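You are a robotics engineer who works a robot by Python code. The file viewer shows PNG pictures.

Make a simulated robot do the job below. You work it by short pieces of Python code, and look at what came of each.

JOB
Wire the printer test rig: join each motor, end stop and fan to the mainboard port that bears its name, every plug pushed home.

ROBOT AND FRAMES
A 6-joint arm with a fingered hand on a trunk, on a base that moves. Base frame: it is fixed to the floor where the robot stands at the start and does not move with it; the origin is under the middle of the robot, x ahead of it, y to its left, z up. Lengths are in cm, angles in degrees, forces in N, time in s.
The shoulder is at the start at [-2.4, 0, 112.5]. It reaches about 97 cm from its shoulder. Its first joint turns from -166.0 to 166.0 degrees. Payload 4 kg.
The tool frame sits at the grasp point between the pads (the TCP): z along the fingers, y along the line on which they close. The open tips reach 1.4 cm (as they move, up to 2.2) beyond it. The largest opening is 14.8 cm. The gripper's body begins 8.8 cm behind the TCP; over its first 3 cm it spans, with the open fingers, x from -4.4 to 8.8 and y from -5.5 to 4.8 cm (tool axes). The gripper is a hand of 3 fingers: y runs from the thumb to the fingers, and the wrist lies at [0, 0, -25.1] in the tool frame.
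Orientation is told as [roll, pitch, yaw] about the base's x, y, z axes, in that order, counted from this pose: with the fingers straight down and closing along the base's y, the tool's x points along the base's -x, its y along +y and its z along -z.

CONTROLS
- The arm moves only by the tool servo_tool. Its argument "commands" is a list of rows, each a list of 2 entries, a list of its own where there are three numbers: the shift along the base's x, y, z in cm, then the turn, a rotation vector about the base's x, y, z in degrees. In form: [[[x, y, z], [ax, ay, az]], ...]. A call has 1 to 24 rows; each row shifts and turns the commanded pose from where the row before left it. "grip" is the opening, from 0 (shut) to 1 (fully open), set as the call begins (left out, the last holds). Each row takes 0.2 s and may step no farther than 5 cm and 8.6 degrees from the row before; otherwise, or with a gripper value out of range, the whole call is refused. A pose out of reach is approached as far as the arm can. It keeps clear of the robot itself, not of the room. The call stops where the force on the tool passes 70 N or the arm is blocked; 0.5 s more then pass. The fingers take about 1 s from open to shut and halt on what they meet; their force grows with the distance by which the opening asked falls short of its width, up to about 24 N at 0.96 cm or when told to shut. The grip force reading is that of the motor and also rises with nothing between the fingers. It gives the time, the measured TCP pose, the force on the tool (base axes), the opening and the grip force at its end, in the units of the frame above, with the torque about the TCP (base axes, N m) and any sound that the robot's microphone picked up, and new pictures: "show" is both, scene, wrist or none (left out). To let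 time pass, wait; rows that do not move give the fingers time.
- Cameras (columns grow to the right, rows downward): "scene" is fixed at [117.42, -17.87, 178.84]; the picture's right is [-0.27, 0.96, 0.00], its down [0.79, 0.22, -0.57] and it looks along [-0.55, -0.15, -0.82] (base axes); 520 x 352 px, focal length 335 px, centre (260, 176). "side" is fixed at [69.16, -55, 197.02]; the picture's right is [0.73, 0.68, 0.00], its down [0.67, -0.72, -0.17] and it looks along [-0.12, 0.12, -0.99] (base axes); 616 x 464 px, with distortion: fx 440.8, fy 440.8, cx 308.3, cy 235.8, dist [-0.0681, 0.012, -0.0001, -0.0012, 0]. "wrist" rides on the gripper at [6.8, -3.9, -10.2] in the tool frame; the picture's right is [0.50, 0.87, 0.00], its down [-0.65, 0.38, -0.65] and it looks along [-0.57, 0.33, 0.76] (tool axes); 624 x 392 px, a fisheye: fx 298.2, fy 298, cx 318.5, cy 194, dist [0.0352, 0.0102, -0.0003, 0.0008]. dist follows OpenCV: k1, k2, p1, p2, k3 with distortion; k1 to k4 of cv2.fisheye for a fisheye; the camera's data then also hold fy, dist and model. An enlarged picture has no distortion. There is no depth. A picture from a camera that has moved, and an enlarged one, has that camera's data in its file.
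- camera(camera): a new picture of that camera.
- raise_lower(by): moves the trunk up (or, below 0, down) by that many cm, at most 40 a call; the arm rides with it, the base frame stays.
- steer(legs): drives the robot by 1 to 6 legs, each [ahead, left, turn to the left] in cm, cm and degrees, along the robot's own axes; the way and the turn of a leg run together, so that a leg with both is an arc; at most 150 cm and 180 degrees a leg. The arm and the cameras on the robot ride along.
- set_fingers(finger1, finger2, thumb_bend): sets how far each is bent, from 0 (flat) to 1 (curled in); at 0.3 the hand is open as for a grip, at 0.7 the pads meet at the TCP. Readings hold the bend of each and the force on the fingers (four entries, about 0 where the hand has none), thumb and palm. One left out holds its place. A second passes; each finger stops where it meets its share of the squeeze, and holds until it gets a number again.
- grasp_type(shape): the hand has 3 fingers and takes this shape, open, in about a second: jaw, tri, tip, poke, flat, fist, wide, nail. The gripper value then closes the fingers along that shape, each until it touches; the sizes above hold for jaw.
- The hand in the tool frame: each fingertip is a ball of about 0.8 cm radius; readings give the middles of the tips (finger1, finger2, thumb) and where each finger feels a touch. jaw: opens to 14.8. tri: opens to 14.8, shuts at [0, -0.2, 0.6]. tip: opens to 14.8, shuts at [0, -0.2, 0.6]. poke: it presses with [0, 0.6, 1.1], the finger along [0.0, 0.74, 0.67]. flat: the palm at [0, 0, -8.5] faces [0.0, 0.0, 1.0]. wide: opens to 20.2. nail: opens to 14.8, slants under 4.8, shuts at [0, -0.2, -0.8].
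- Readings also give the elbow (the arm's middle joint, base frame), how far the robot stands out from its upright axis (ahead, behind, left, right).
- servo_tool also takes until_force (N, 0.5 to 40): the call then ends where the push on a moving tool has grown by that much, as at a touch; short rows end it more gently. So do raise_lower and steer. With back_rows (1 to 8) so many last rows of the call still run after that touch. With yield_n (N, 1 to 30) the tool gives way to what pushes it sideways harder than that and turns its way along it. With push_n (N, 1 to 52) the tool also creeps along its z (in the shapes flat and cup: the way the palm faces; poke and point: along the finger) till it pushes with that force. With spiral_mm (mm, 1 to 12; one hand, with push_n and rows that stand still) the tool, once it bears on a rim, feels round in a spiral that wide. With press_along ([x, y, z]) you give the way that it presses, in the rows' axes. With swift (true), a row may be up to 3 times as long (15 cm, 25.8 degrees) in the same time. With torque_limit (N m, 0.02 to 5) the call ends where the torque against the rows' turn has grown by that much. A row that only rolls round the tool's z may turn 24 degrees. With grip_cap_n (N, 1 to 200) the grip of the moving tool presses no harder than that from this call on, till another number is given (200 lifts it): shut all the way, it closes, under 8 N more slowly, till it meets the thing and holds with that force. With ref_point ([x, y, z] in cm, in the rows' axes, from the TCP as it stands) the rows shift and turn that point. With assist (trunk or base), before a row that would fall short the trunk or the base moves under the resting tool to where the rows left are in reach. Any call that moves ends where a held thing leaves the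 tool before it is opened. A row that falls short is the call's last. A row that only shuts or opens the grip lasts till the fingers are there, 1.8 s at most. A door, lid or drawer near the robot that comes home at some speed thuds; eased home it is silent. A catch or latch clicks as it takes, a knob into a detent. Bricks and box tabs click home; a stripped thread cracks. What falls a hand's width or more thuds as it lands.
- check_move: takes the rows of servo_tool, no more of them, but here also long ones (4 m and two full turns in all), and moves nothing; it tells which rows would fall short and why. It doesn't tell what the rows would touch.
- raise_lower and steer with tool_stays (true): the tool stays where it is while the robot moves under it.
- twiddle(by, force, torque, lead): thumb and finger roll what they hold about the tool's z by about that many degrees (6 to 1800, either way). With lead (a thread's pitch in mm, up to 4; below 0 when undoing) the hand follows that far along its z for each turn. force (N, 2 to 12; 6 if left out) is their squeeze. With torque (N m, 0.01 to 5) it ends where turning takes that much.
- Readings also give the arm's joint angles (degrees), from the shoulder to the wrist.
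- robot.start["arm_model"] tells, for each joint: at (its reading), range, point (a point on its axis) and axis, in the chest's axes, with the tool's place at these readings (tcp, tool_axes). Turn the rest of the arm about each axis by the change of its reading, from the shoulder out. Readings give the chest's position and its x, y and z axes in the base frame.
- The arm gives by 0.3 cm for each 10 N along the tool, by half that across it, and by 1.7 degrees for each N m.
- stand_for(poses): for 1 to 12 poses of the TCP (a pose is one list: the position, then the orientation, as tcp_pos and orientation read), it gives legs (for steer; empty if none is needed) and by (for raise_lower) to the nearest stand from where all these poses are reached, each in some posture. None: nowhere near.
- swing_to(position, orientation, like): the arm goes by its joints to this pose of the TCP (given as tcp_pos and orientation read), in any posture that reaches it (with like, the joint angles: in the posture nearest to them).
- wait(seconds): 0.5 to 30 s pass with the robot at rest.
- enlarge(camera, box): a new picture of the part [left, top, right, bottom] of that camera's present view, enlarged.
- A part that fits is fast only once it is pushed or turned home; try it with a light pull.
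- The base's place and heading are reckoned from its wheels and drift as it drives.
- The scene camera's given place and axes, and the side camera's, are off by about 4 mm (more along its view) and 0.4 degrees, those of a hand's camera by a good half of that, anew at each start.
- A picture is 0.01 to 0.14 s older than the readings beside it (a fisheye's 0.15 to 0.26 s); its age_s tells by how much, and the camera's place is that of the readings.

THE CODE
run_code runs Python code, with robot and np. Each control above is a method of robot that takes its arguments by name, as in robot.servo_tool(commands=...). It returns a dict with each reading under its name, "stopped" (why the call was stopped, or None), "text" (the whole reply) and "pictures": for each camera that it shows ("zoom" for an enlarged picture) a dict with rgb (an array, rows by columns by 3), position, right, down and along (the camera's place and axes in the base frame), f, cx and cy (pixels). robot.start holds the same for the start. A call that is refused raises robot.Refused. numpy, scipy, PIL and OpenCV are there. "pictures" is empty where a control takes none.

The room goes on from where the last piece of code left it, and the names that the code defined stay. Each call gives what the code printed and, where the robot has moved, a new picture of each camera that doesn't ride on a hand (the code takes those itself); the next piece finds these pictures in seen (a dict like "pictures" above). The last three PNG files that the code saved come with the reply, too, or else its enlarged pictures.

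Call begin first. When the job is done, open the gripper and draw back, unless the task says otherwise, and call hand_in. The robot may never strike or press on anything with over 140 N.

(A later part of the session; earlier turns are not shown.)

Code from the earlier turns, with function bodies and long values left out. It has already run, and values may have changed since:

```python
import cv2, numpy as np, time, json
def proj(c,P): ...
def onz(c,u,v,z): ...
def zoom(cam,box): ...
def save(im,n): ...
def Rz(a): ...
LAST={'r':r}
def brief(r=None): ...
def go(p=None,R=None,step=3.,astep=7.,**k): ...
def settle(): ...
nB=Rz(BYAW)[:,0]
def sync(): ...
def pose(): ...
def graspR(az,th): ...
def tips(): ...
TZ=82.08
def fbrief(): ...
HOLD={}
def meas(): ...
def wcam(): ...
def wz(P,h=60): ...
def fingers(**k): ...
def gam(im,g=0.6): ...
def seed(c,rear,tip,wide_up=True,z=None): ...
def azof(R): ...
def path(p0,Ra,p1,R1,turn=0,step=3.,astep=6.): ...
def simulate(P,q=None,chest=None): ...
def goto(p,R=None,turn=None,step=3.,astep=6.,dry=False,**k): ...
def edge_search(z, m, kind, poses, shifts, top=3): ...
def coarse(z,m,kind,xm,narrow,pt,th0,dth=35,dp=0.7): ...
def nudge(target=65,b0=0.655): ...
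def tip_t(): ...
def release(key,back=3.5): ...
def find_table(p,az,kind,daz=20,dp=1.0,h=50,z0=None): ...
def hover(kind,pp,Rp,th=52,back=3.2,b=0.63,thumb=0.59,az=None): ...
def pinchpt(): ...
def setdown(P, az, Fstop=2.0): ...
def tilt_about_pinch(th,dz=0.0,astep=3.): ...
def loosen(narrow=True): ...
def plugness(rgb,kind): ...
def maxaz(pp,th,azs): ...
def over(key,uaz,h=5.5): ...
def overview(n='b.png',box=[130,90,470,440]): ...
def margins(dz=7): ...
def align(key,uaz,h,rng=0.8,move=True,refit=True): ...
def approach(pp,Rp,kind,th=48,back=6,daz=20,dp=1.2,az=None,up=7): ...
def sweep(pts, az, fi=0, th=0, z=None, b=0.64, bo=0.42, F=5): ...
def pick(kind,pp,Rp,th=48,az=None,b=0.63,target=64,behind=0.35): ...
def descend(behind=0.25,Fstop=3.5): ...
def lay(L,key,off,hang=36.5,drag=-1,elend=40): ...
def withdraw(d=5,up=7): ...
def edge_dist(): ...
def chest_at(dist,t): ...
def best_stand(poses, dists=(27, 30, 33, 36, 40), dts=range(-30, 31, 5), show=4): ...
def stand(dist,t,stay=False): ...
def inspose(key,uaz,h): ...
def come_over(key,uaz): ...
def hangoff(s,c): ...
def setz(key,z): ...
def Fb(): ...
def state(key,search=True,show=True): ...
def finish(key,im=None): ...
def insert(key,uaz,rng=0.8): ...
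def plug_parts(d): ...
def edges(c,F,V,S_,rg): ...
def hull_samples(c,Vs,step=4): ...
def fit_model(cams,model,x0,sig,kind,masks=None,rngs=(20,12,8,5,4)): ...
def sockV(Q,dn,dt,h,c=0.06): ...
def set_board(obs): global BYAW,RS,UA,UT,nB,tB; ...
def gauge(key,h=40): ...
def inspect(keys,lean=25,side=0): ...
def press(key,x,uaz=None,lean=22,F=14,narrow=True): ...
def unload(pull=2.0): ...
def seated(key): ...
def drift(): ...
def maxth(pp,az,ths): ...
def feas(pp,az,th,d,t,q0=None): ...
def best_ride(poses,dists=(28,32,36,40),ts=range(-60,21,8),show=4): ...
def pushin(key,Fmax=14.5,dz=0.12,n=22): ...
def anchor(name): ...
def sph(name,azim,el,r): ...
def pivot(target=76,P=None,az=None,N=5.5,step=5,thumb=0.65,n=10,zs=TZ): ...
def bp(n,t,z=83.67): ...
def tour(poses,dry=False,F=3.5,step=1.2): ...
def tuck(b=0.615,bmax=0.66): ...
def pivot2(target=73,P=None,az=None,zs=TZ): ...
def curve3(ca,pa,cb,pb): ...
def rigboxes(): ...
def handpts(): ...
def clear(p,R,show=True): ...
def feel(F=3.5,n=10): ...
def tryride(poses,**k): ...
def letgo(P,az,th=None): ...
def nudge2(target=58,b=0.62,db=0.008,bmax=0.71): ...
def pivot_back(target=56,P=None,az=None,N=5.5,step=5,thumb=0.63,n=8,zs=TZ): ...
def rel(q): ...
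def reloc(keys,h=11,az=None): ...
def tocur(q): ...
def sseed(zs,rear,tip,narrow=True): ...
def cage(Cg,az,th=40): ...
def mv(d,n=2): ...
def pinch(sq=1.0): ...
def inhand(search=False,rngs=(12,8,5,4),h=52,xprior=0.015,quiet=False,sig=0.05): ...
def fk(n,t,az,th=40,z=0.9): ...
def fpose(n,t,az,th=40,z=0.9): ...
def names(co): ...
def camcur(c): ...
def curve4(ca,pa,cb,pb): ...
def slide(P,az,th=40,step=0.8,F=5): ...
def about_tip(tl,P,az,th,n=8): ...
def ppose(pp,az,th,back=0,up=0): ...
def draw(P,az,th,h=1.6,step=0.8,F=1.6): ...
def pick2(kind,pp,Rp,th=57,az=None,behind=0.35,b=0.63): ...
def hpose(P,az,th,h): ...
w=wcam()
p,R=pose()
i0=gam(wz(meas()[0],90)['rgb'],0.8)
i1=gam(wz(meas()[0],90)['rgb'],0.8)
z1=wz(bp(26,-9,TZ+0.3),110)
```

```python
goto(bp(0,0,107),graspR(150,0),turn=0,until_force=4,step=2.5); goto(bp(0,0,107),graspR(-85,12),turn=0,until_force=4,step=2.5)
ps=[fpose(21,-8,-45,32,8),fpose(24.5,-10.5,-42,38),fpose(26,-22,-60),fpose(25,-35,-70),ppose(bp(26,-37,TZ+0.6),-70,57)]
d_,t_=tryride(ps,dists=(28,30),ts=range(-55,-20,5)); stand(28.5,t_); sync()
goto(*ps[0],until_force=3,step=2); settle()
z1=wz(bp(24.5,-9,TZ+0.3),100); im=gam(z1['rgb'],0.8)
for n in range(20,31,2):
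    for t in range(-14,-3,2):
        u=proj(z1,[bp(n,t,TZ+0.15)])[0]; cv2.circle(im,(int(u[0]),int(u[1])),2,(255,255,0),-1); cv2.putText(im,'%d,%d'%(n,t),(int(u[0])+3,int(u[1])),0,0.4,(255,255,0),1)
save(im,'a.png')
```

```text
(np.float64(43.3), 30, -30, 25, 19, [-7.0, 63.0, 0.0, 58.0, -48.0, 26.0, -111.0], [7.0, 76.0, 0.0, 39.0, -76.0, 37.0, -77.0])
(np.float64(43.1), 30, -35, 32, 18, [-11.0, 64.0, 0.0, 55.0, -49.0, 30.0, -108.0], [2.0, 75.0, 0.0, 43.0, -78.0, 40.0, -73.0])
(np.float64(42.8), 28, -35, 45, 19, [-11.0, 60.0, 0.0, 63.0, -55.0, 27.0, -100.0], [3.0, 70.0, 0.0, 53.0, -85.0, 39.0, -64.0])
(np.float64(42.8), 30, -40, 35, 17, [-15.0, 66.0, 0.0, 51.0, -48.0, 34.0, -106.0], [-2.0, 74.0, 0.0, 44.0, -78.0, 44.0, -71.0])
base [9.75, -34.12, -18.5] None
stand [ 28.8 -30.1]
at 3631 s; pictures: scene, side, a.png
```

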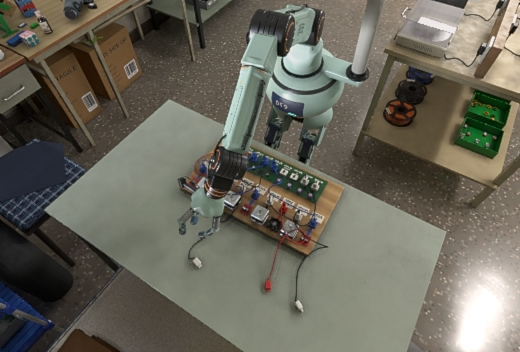

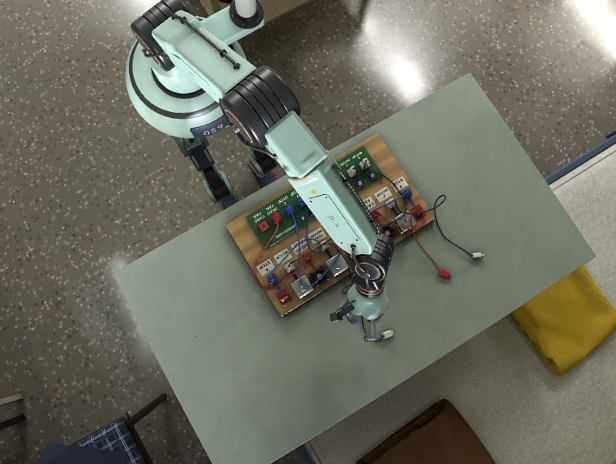

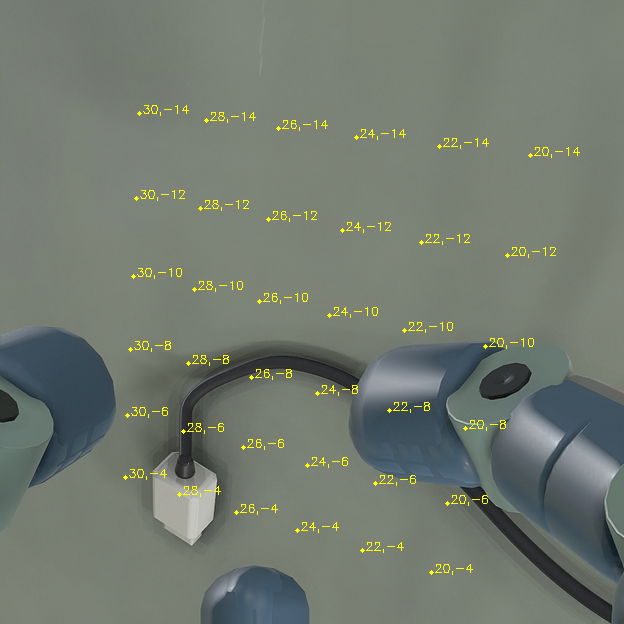

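```python
goto(*fpose(23.6,-8.5,-40,38,5),until_force=3,step=1.5); cage(bp(23.6,-8.5),-40,th=38); i0=gam(wz(meas()[0],90)['rgb'],0.8); save(i0,'a.png')
```

```text
feel 82.89:1.5 [0.6, 2.7] [[1.6, 1.51, 1.51], [-1.61, 1.51, 1.46], None]
feel 82.89:-0.0 82.94:0.6 82.95:2.0 [1.4, 0.0] [[1.14, 1.01, 1.5], None, None]
feel 82.89:0.8 82.90:3.6 [2.5, 2.9] [[0.88, 0.98, 1.58], [-0.62, 0.99, 1.65], None]
feel  [0.0, 2.3] [None, [-0.45, 0.83, 1.54], None]
bend [0.69, 0.69, 0.57] tips [[0.76, 0.52, 0.61], [-0.79, 0.48, 0.58], [0.02, -3.31, 0.57]] ff [0.0, 2.3, 0.0, 0.0, 0.0, 0.0] touch [None, [-0.45, 0.83, 1.54], None] F [-0.5, 0.2, 2.7]
at 3649 s; pictures: scene, side, a.png
```

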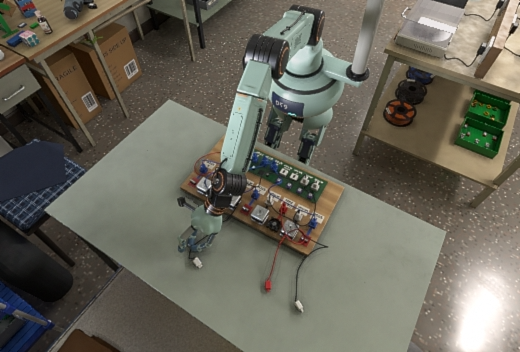

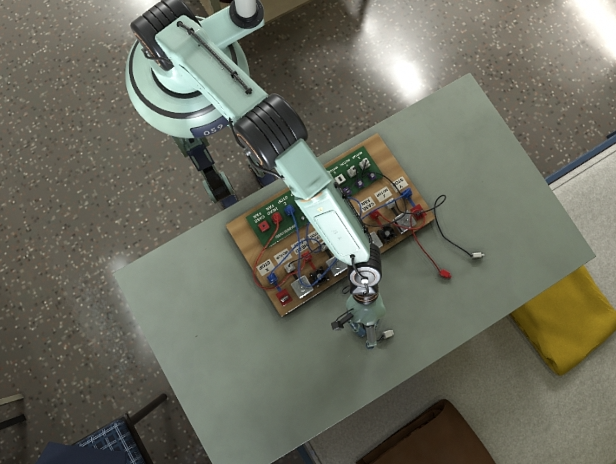

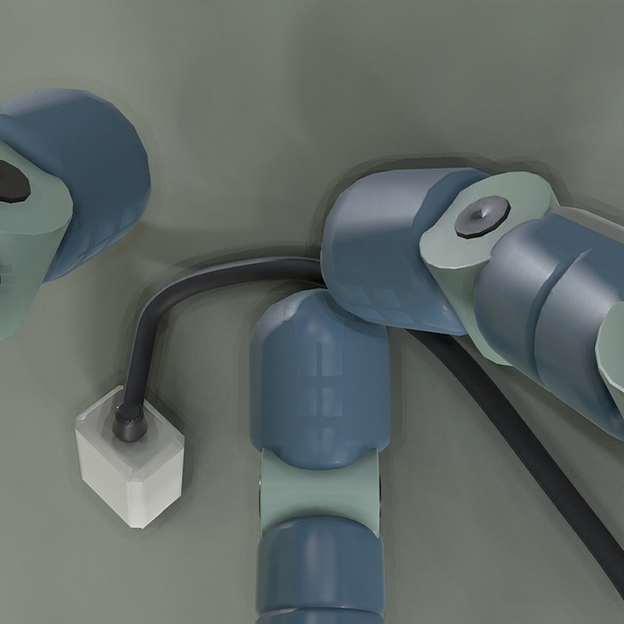

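```python
slide(bp(25,-16),-58,th=40,step=1.0,F=3); i0=gam(wz(meas()[0],90)['rgb'],0.8); slide(bp(25,-22),-68,th=40,step=0.8,F=2.5); i1=gam(wz(meas()[0],90)['rgb'],0.8); save(np.hstack([i0,i1]),'a.png'); fbrief(); save(zoom('scene',[130,170,260,275])['rgb'],'c.png')
```

```text
1.0/3.0 0.2/0.5 0.2/0.6 0.1/-0.1 0.5/1.2 [stopped in row 3: the held thi] 0.2/1.4 0.2/1.9 [stopped in row 3: the held thi] 0.0/0.1
0.5/-0.4 0.2/0.9 [stopped in row 3: the held thi] 0.3/1.2 1.1/3.0 1.5/3.0 0.8/2.4 0.3/0.2 0.3/0.1
bend [0.69, 0.69, 0.57] tips [[0.77, 0.46, 0.61], [-0.8, 0.49, 0.64], [-0.09, -3.31, 0.66]] ff [0.1, 0.0, 0.0, 0.0, 0.0, 0.0] touch None F [0.4, 0.4, 1.0]
at 3668 s; pictures: scene, side, a.png, c.png
```

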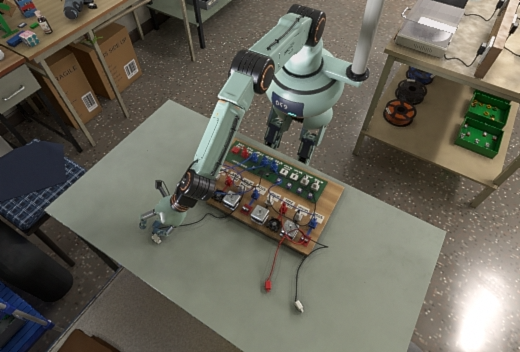

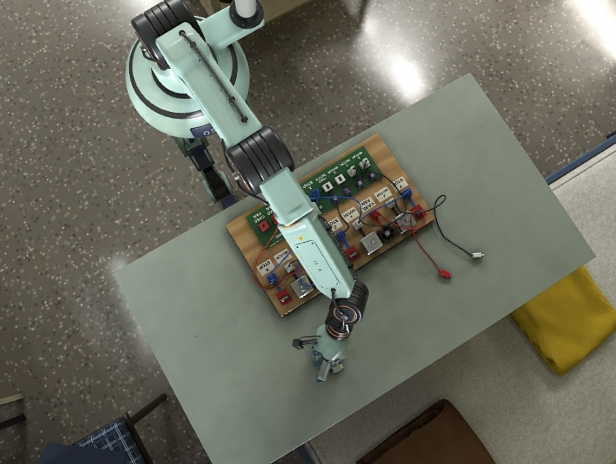

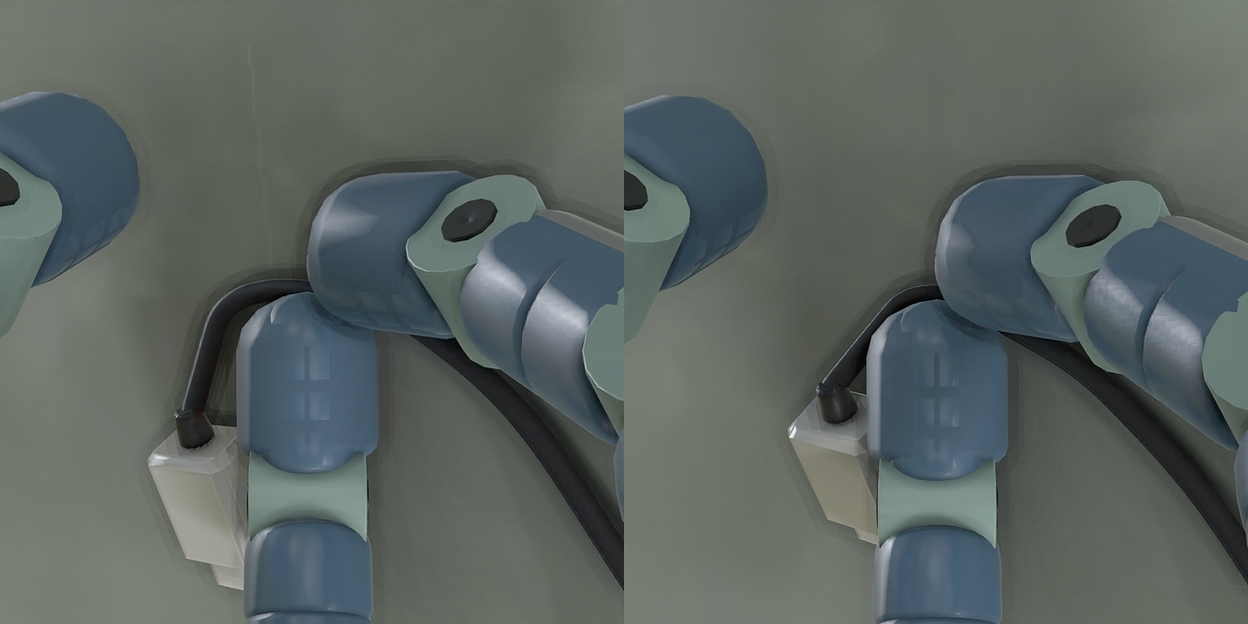

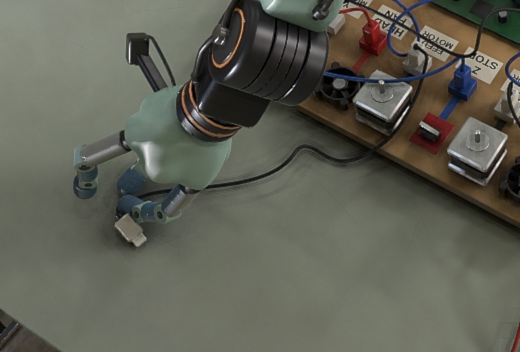

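```python
slide(bp(25,-25.5),-72,th=40,step=0.6,F=2.2); i0=gam(wz(meas()[0],90)['rgb'],0.8); slide(bp(25,-28),-74,th=40,step=0.5,F=2.2); i1=gam(wz(meas()[0],90)['rgb'],0.8); save(np.hstack([i0,i1]),'a.png'); fbrief(); save(zoom('scene',[120,170,260,275])['rgb'],'c.png')
```

```text
0.5/0.2 0.2/0.4 0.7/0.0 0.6/0.8 0.9/1.3 0.2/0.5
0.3/-0.1 0.3/-0.3 0.5/-0.1 0.4/0.6 0.9/1.3 1.0/1.9
bend [0.69, 0.69, 0.57] tips [[0.81, 0.5, 0.43], [-0.91, 0.55, 0.62], [-0.09, -3.31, 0.66]] ff [0.8, 0.8, 0.1, 0.0, 0.0, 0.1] touch [[0.51, 0.83, 1.54], [-0.7, 0.79, 1.49], None] F [-0.3, 0.0, 2.0]
at 3679 s; pictures: scene, side, a.png, c.png
```

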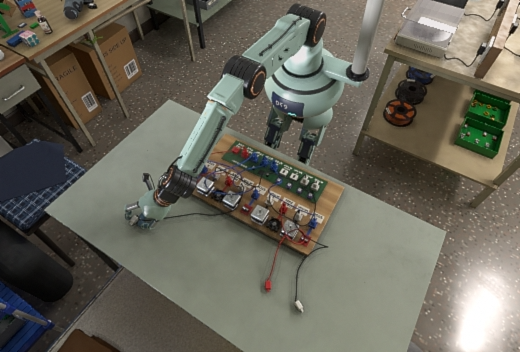

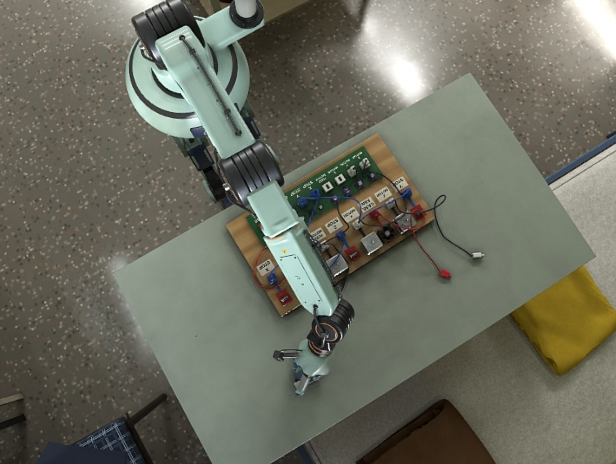

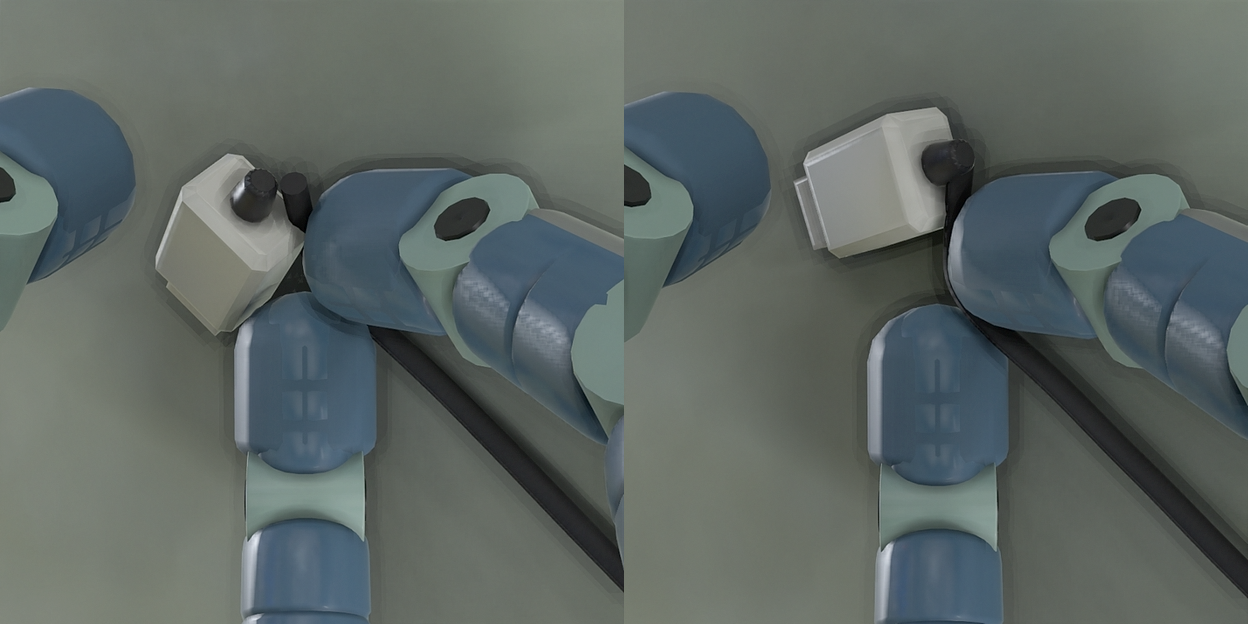

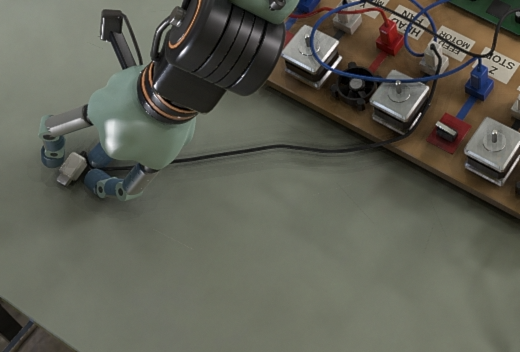

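```python
slide(bp(25.3,-29.2),-74,th=40,step=0.4,F=2.0); i0=gam(wz(meas()[0],90)['rgb'],0.8); slide(bp(25.6,-30.4),-74,th=40,step=0.4,F=2.0); i1=gam(wz(meas()[0],90)['rgb'],0.8); save(np.hstack([i0,i1]),'a.png'); fbrief(); save(zoom('scene',[110,170,260,275])['rgb'],'c.png')
```

```text
pull
1.4/2.7 [stopped in row 3: the held thi] 1.1/0.2 2.4/1.1 2.4/0.1
pull
4.2/1.5
bend [0.69, 0.69, 0.57] tips [[0.82, 0.38, 0.71], [-0.84, 0.37, 0.63], [-0.04, -3.24, 0.53]] ff [0.3, 0.5, 0.0, 0.0, 0.0, 0.1] touch [None, [-0.6, 0.77, 1.6], None] F [-1.1, 4.1, 1.4]
at 3685 s; pictures: scene, side, a.png, c.png
```

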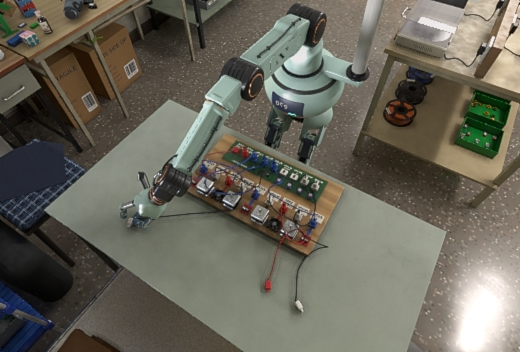

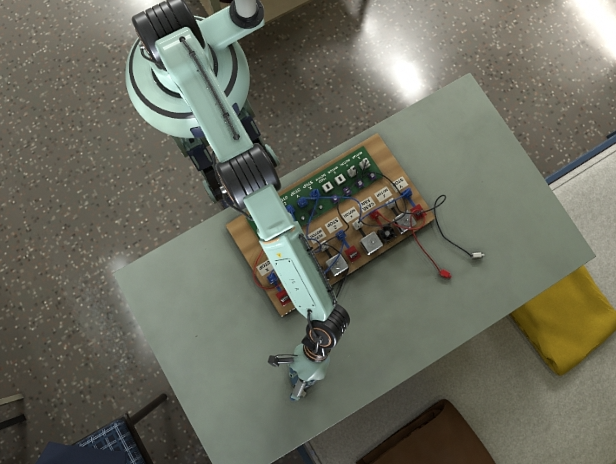

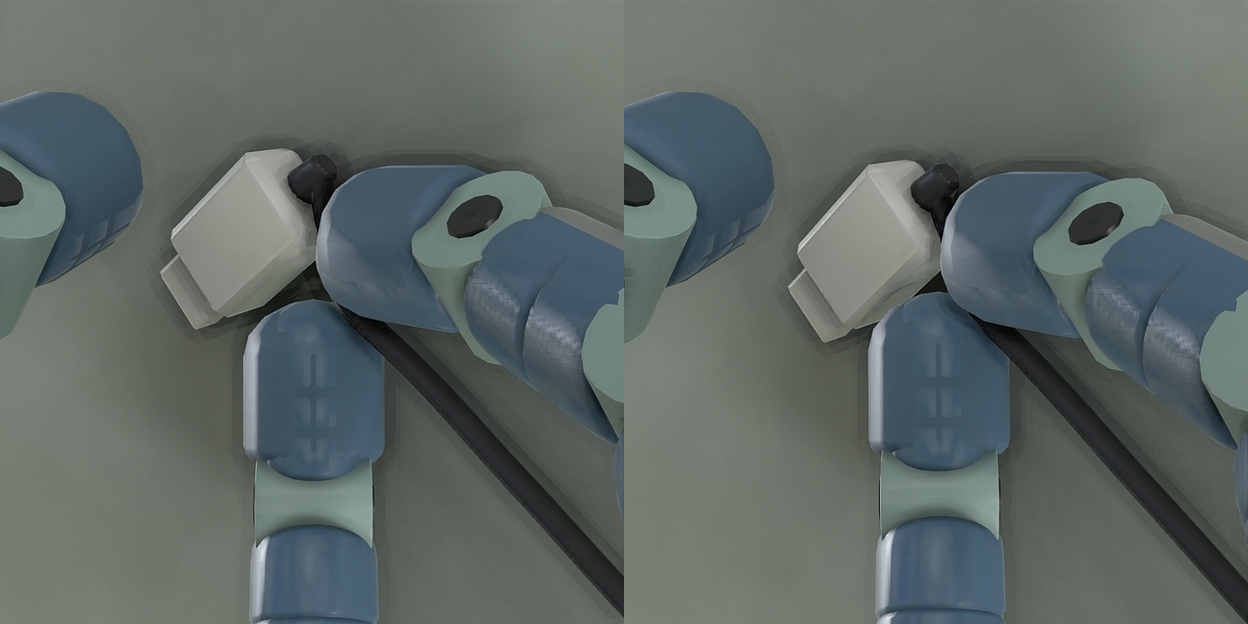

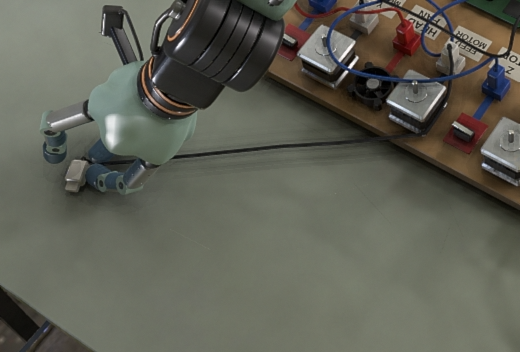

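```python
a_=Rz(-74)[:,0]; mv(-a_*0.8); mv(-a_*0.6+[0,0,0.1]); sync(); mv(np.array([0,0,0.45])); sync(); fingers(finger1=0.65,finger2=0.65); fingers(finger1=0.62,finger2=0.62); go(pose()[0]-a_*1.5+[0,0,2.5],step=0.8); fingers(finger1=0.58,finger2=0.58); go(pose()[0]-a_*2+[0,0,2],step=1.0); settle()
z1=wz(bp(26,-30,TZ+0.5),80); save(gam(z1['rgb'],0.8),'a.png'); save(zoom('scene',[110,170,260,275])['rgb'],'c.png')
```

```text
at 3693 s; pictures: scene, side, a.png, c.png
```

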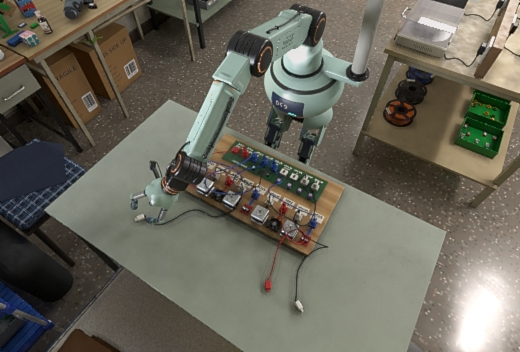

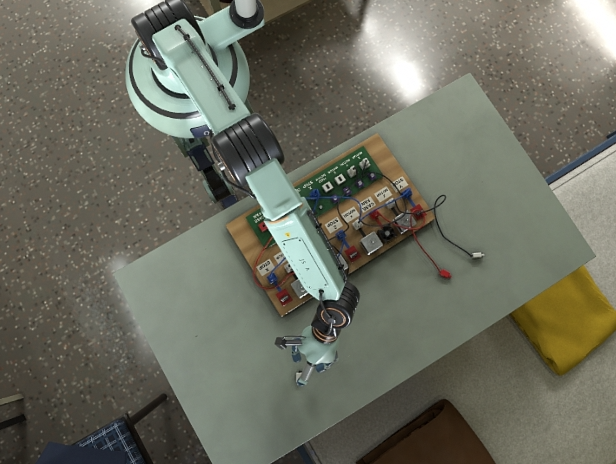

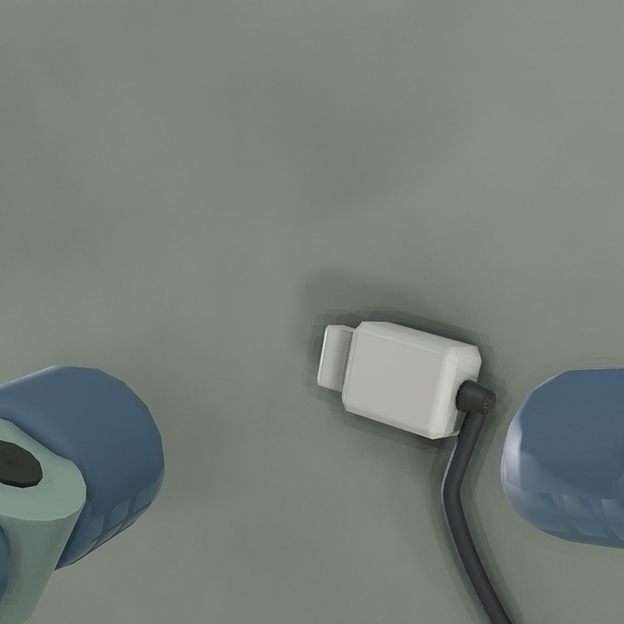

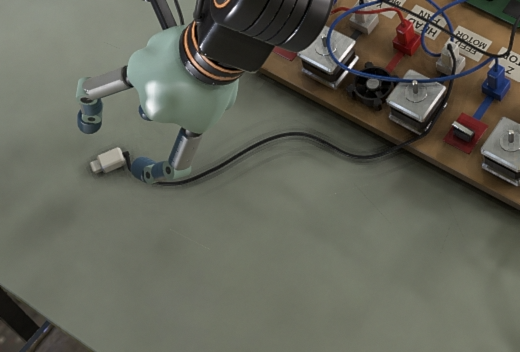

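```python
pp,Rp=seed(z1,(465,392),(325,355),wide_up=False); pp,Rp,im=find_table(pp,azof(Rp),'w',daz=15,dp=0.8,h=60); save(im,'a.png'); print(rel(pp))
a_=Rz(azof(Rp))[:,0]; l_=Rz(azof(Rp))[:,1]
for u in [(487,402),(470,430),(452,490),(470,560),(495,620)]:
    print(u,[np.round([(onz(z1,*u,TZ+h)-pp)@a_,(onz(z1,*u,TZ+h)-pp)@l_],1) for h in (0.15,0.6)])
```

```text
found p [ 76.23 -73.67  82.6 ] az -49.6 el -0.7 roll 89.4 {'n': [(157, 172)], 'rms': 0.01}
[ 24.3 -28.9]
(487, 402) [array([-1.4,  0.1]), array([-1.6, -0. ])]
(470, 430) [array([-1.2,  0.6]), array([-1.5,  0.5])]
(452, 490) [array([-1.2,  1.8]), array([-1.4,  1.7])]
(470, 560) [array([-1.9,  2.9]), array([-2.1,  2.8])]
(495, 620) [array([-2.7,  3.9]), array([-2.9,  3.7])]
at 3693 s; pictures: a.png
```

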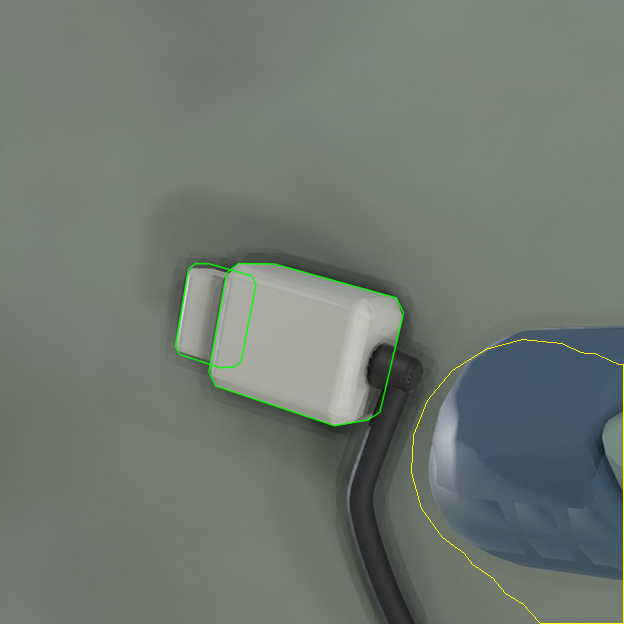

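```python
goto(*ppose(pp,-50,32,4,2),until_force=3,step=1.5); pick2('w',pp,Rp,th=32,behind=-0.1)
```

```text
plug p [ 76.33 -73.62  82.56] az -49.0 el -1.0 roll 86.0 {'n': [(145, 177)], 'rms': 0.009}
down: tips z [83.12 83.11] F [-0.04, 0.15, 0.01] touch None 
plug p [ 76.32 -73.68  82.57] az -50.3 el 1.2 roll 85.8 {'n': [(154, 177)], 'rms': 0.008}
correct along 0.03 side 0.08
feel 82.93:4.7 82.96:6.5 82.88:7.4 [3.9, 3.6] [[1.13, 1.3, 1.5], [-1.19, 1.09, 1.62], None]
before squeeze [82.87 82.88] [-1.42, 1.53, 7.37]
inhand p [0.05 0.28 0.97] xm 0.10 theta 29.0 ax 1.6 roll -6.0 pinch along -0.09 up 0.41 {'n': [(124, 178)], 'rms': 0.015}
bend [0.67, 0.69, 0.59] tips [[1.4, 0.23, 0.64], [-1.19, 0.1, 0.49], [0.0, -2.85, 0.54]] ff [9.8, 9.7, 0.0, 0.0, 0.1, 0.0] touch [[0.89, 0.17, 0.49], [-0.72, 0.07, 0.61], None] F [0.3, -0.1, 0.5]
at 3708 s; pictures: scene, side, a.png
```

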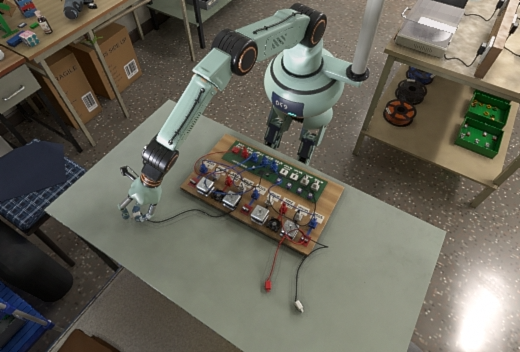

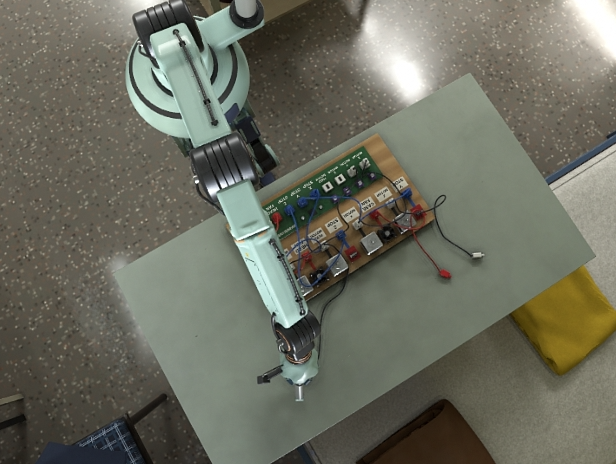

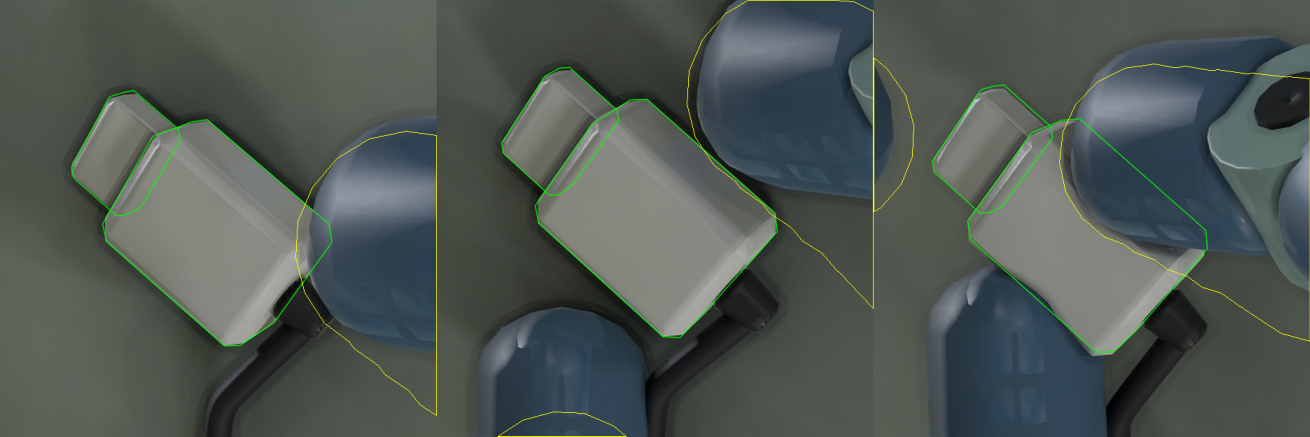

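```python
draw(bp(21.5,-31),-96,30,h=1.4,step=1.0,F=1.3); i0=inhand(); draw(bp(21.5,-37),-98,30,h=1.4,step=0.4,F=1.1); i1=inhand(); save(np.hstack([i0,i1]),'a.png'); save(zoom('scene',[100,160,260,275])['rgb'],'c.png')
```

```text
Traceback (most recent call last):
  File "code314", line 1, in <module>
    draw(bp(21.5,-31),-96,30,h=1.4,step=1.0,F=1.3); i0=inhand(); draw(bp(21.5,-37),-98,30,h=1.4,step=0.4,F=1.1); i1=inhand(); save(np.hstack([i0,i1]),'a.png'); save(zoom('scene',[100,160,260,275])['rgb'],'c.png')
    ~~~~^^^^^^^^^^^^^^^^^^^^^^^^^^^^^^^^^^^^^^^^^^
  File "code274", line 6, in draw
    if m<2 or e>0.01: raise Halt('draw %s'%[q,m,j,e])
                      ^^^^^^^^^^^^^^^^^^^^^^^^^^^^^^^
Halt: draw [array([  4.73,  80.85,   0.  ,  14.24, -29.45,  70.41, -98.97]), np.float64(0.8077292462004078), np.float64(14.670982200991974), np.float64(0.0480132048834019)]
at 3708 s; pictures: none, as the robot has not moved
```

```python
draw(bp(18.5,-32),-98,31,h=1.4,step=1.0,F=1.3); i0=inhand(); draw(bp(17.5,-38),-100,31,h=1.4,step=0.4,F=1.1); i1=inhand(); save(np.hstack([i0,i1]),'a.png'); save(zoom('scene',[100,160,260,275])['rgb'],'c.png')
```

```text
0.2 0.4 0.3 0.2 0.5 0.8 0.2 0.2 0.5 0.5 0.4 0.7 0.5 0.3 0.3 0.2 0.1 [ 18.5 -32. ]
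inhand p [0.05 0.27 0.95] xm 0.11 theta 28.5 ax 1.3 roll -4.6 pinch along -0.09 up 0.39 {'n': [(122, 178)], 'rms': 0.014}
pull [-0.04  2.2   0.01]
0.4 0.4 0.3 0.3 0.2 0.3 0.2 0.7 0.3 0.5 0.5 0.9 2.2 [ 17.7 -36.9]
inhand p [0.08 0.42 0.96] xm 0.11 theta 30.8 ax 0.8 roll -2.0 pinch along -0.05 up 0.48 {'n': [(116, 175)], 'rms': 0.014}
at 3736 s; pictures: scene, side, a.png, c.png
```

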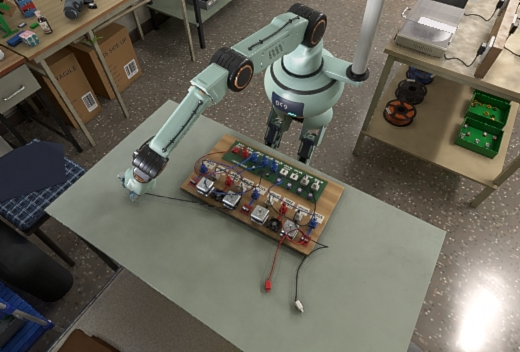

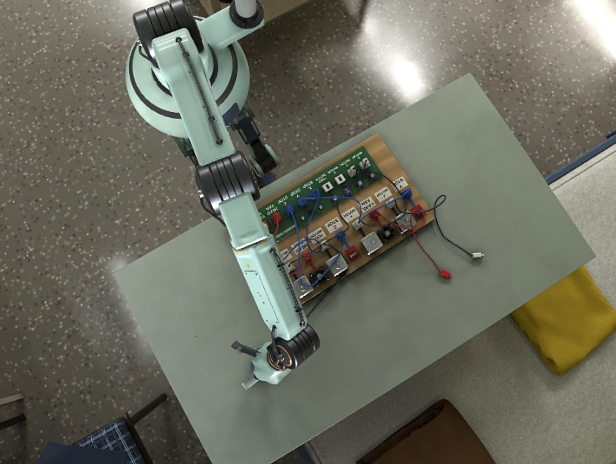

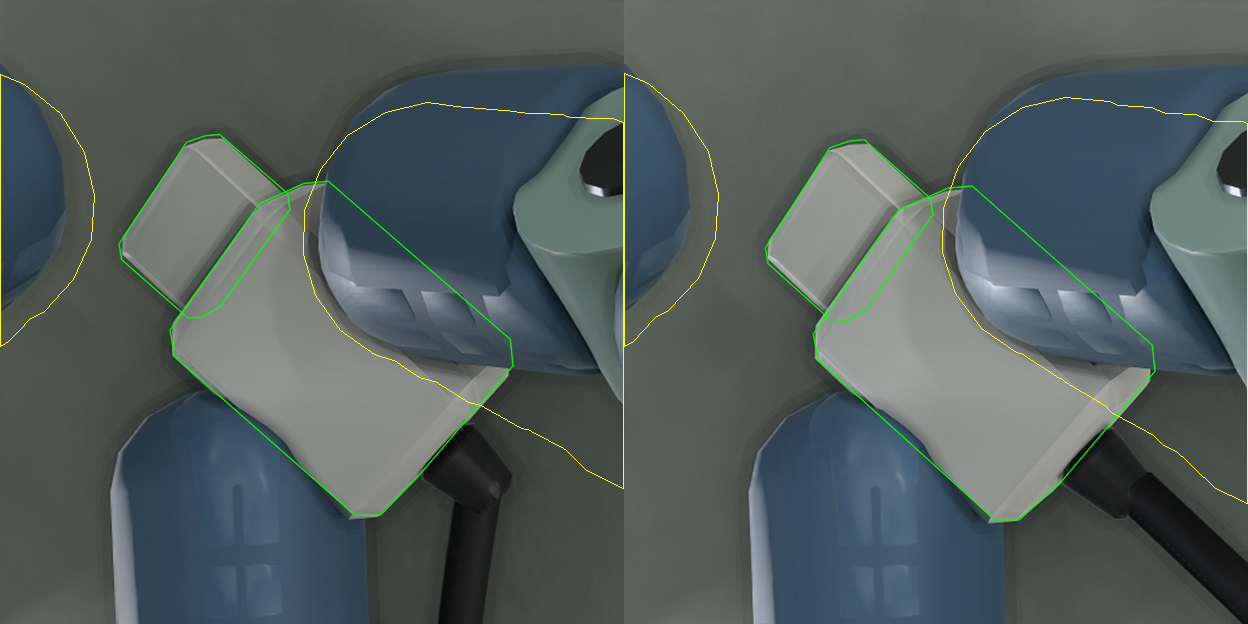

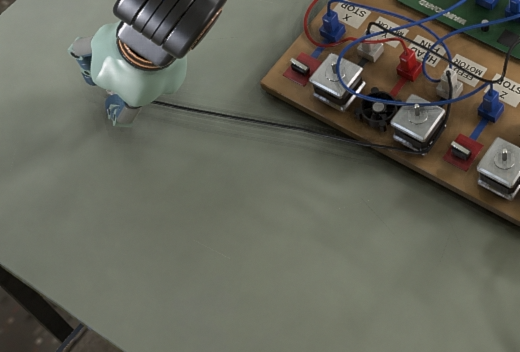

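```python
draw(bp(18.2,-35.2),-99,31,h=1.2,step=0.6,F=3)
R=graspR(-99,31); tg=bp(18.2,-35.2,TZ+0.66)-R@HOLD['p']; go(tg,R,step=0.3,until_force=3); settle(); print(tips()[:,2]-TZ,LAST['r']['mean force'])
go(pose()[0]+[0,0,0.25]); fingers(finger1=0.635,finger2=0.635); fingers(finger1=0.61,finger2=0.61); go(pose()[0]+[0,0,1.2],step=0.6); go(pose()[0]-R[:,2]*3,step=1); fingers(finger1=0.58,finger2=0.58,thumb_bend=0.575)
goto(*ppose(bp(18.2,-35.2,TZ+0.6),-95,45,5.5,0.8),until_force=3,step=1); settle()
pp,Rp,im=find_table(bp(18.2,-35.2,TZ+0.6),-95,'w',daz=35,dp=1.6,h=60); save(im,'a.png'); print(rel(pp)); clear(*ppose(pp,azof(Rp),57))
```

```text
0.7 0.4 0.4 [ 18.2 -35.2]
[1.07 1.23 2.7 ] [0.03, 0.3, -0.37]
found p [ 66.97 -77.42  82.63] az -94.7 el -0.0 roll 88.2 {'n': [(25, 179)], 'rms': 0.016}
[ 16.6 -35.3]
[(2.9, 'wood', [3.2, 2.2, -8.8]), (2.9, 'devdXS', [3.2, 2.2, -13.6])]
at 3747 s; pictures: scene, side, a.png
```

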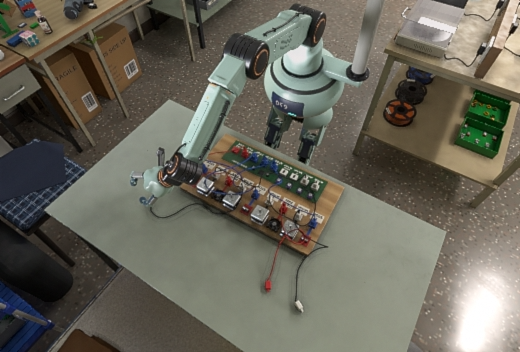

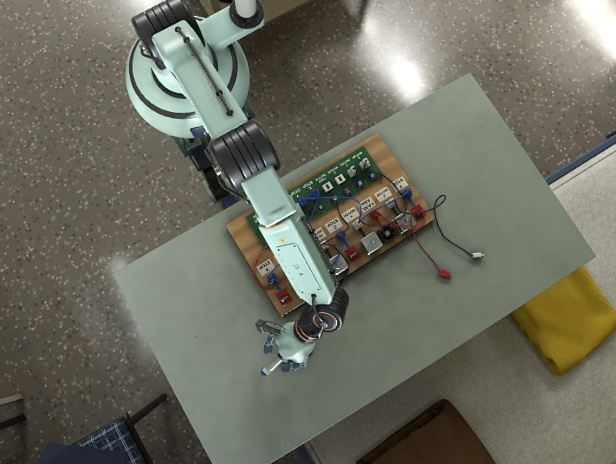

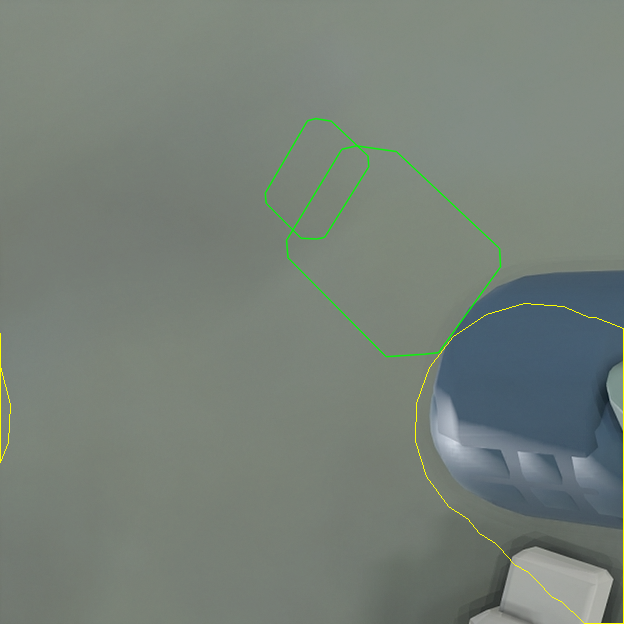

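```python
goto(*fpose(17,-26,-88,40,9),until_force=3,step=1.2); settle(); z1=wz(bp(18,-31,TZ+0.5),80); save(gam(z1['rgb'],0.8),'a.png'); save(zoom('scene',[120,165,250,260])['rgb'],'c.png')
```

```text
at 3751 s; pictures: scene, side, a.png, c.png
```

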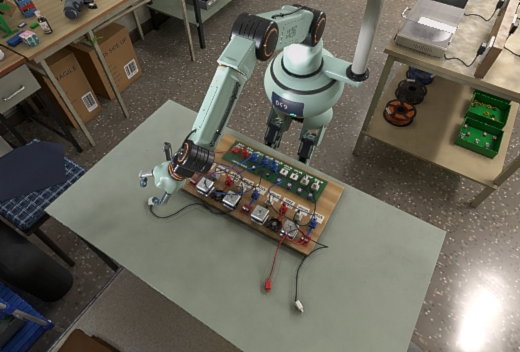

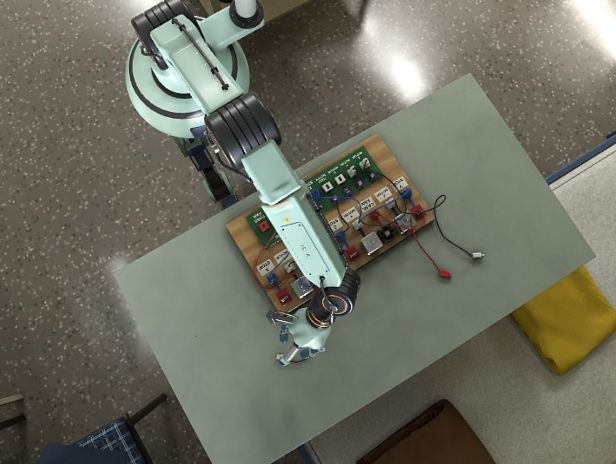

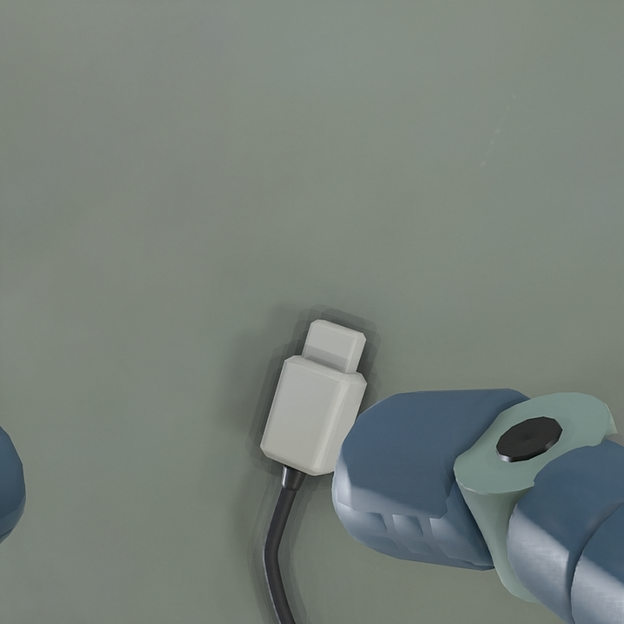

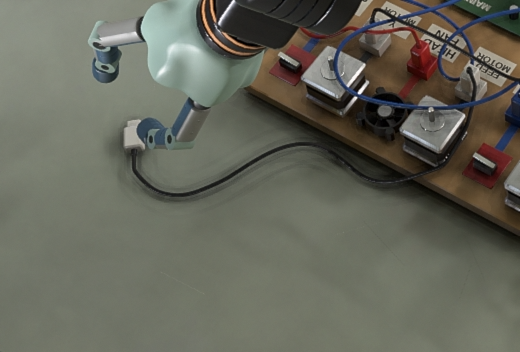

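```python
pp,Rp=seed(z1,(296,462),(336,335),wide_up=False); pp,Rp,im=find_table(pp,azof(Rp),'w',daz=15,dp=0.8,h=60); save(im,'a.png'); print(rel(pp))
for az_,th_ in ((-150,8),(-140,10),(-130,12),(-120,15)):
    print(az_,th_,tryride([ppose(pp,az_,th_,0,4),ppose(pp,az_,th_),ppose(pp+nB*2,-80,25,0,1),ppose(pp+nB*2.5,-45,25)],dists=(27.3,),ts=range(-55,-25,5),show=1))
```

```text
found p [ 70.33 -72.6   82.61] az -157.0 el -1.0 roll 82.3 {'n': [(171, 192)], 'rms': 0.008}
[ 18.3 -29.6]
none
-150 8 None
(np.float64(31.0), 27.3, -45, 11, 15, [-1.0, 75.0, 0.0, 23.0, -9.0, 80.0, -56.0], [-2.0, 56.0, 0.0, 68.0, -25.0, 29.0, -131.0])
-140 10 (27.3, -45)
(np.float64(44.3), 27.3, -45, 24, 15, [-1.0, 74.0, 0.0, 26.0, -12.0, 78.0, -64.0], [-2.0, 56.0, 0.0, 68.0, -25.0, 29.0, -131.0])
-130 12 (27.3, -45)
(np.float64(45.6), 27.3, -40, 27, 17, [1.0, 73.0, 0.0, 29.0, -15.0, 74.0, -75.0], [3.0, 56.0, 0.0, 68.0, -21.0, 27.0, -139.0])
-120 15 (27.3, -40)
at 3751 s; pictures: a.png
```

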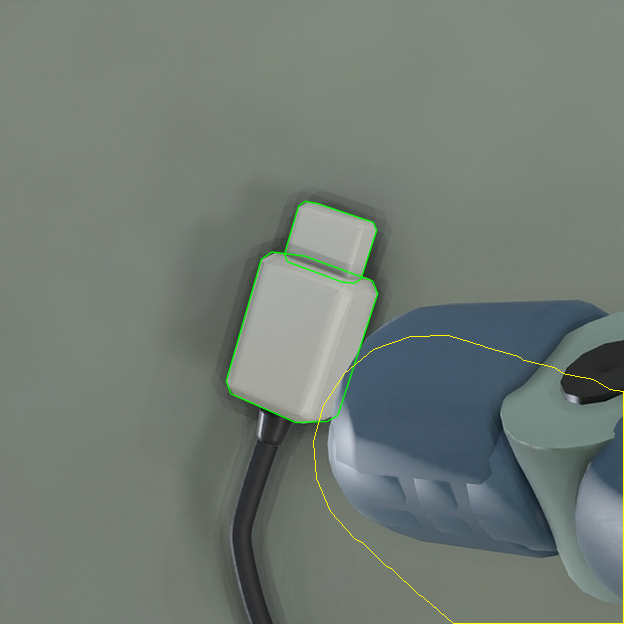

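```python
go(pose()[0]+[0,0,2]); stand(27.6,-45,True); sync()
goto(*ppose(pp,-125,16,6,2),until_force=3,step=1.5); settle(); pp,Rp,im=find_table(pp,azof(Rp),'w',daz=10,dp=1.5,h=60); save(im,'b.png')
pick2('w',pp,Rp,th=12,az=-134,behind=0.0,b=0.625)
```

```text
base [6.71, -48.55, -18.5] None
stand [ 27.8 -44.8]
Traceback (most recent call last):
  File "code319", line 2, in <module>
    goto(*ppose(pp,-125,16,6,2),until_force=3,step=1.5); settle(); pp,Rp,im=find_table(pp,azof(Rp),'w',daz=10,dp=1.5,h=60); save(im,'b.png')
    ~~~~^^^^^^^^^^^^^^^^^^^^^^^^^^^^^^^^^^^^^^^^^^^^^^^
  File "code50", line 38, in goto
    else: raise Halt('no path %s'%info)
          ^^^^^^^^^^^^^^^^^^^^^^^^^^^^^
Halt: no path [(0, [-4.0, 77.0, 0.0, 7.0, -15.0, 94.0, -70.0], 5, 9, np.float64(0.024)), (1, [-4.0, 63.0, 0.0, 36.0, -15.0, 79.0, -426.0], -254, 53, np.float64(0.242))]
at 3755 s; pictures: scene, side
```

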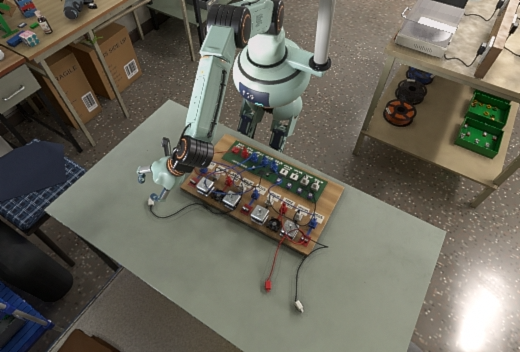

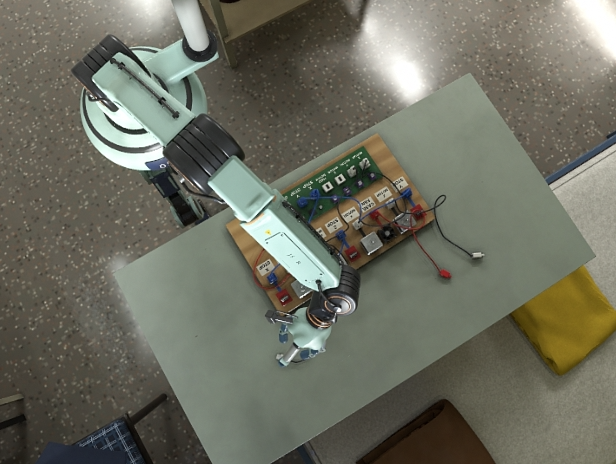

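```python
goto(*ppose(pp-nB*1.0,-112,16,5.5,0.5),until_force=3,step=1.5); settle(); pp,Rp,im=find_table(pp,azof(Rp),'w',daz=10,dp=1.5,h=60); save(im,'b.png'); print(rel(pp))
for az_,th_ in ((-134,12),(-132,10),(-130,10),(-128,10),(-125,10)):
    p,R=pose(); P=path(p,R,*ppose(pp,az_,th_,3.2))+path(*ppose(pp,az_,th_,3.2),*ppose(pp,az_,th_)); q,m,j,e=simulate(P); print(az_,th_,q.round(0),round(m),round(e,3))
```

```text
found p [ 70.3  -72.72  82.61] az -157.4 el -0.7 roll 89.0 {'n': [(183, 183)], 'rms': 0.01}
[ 18.3 -29.8]
-134 12 [ -1.  80.   0.  13. -11.  85. -62.] 0 0.012
-132 10 [ -1.  75.   0.  24.  -9.  78. -64.] 20 0.002
-130 10 [ -1.  74.   0.  26. -10.  77. -65.] 23 0.002
-128 10 [ -1.  73.   0.  27. -10.  76. -67.] 24 0.001
-125 10 [ -1.  72.   0.  29. -10.  74. -70.] 27 0.001
at 3758 s; pictures: scene, side, b.png
```

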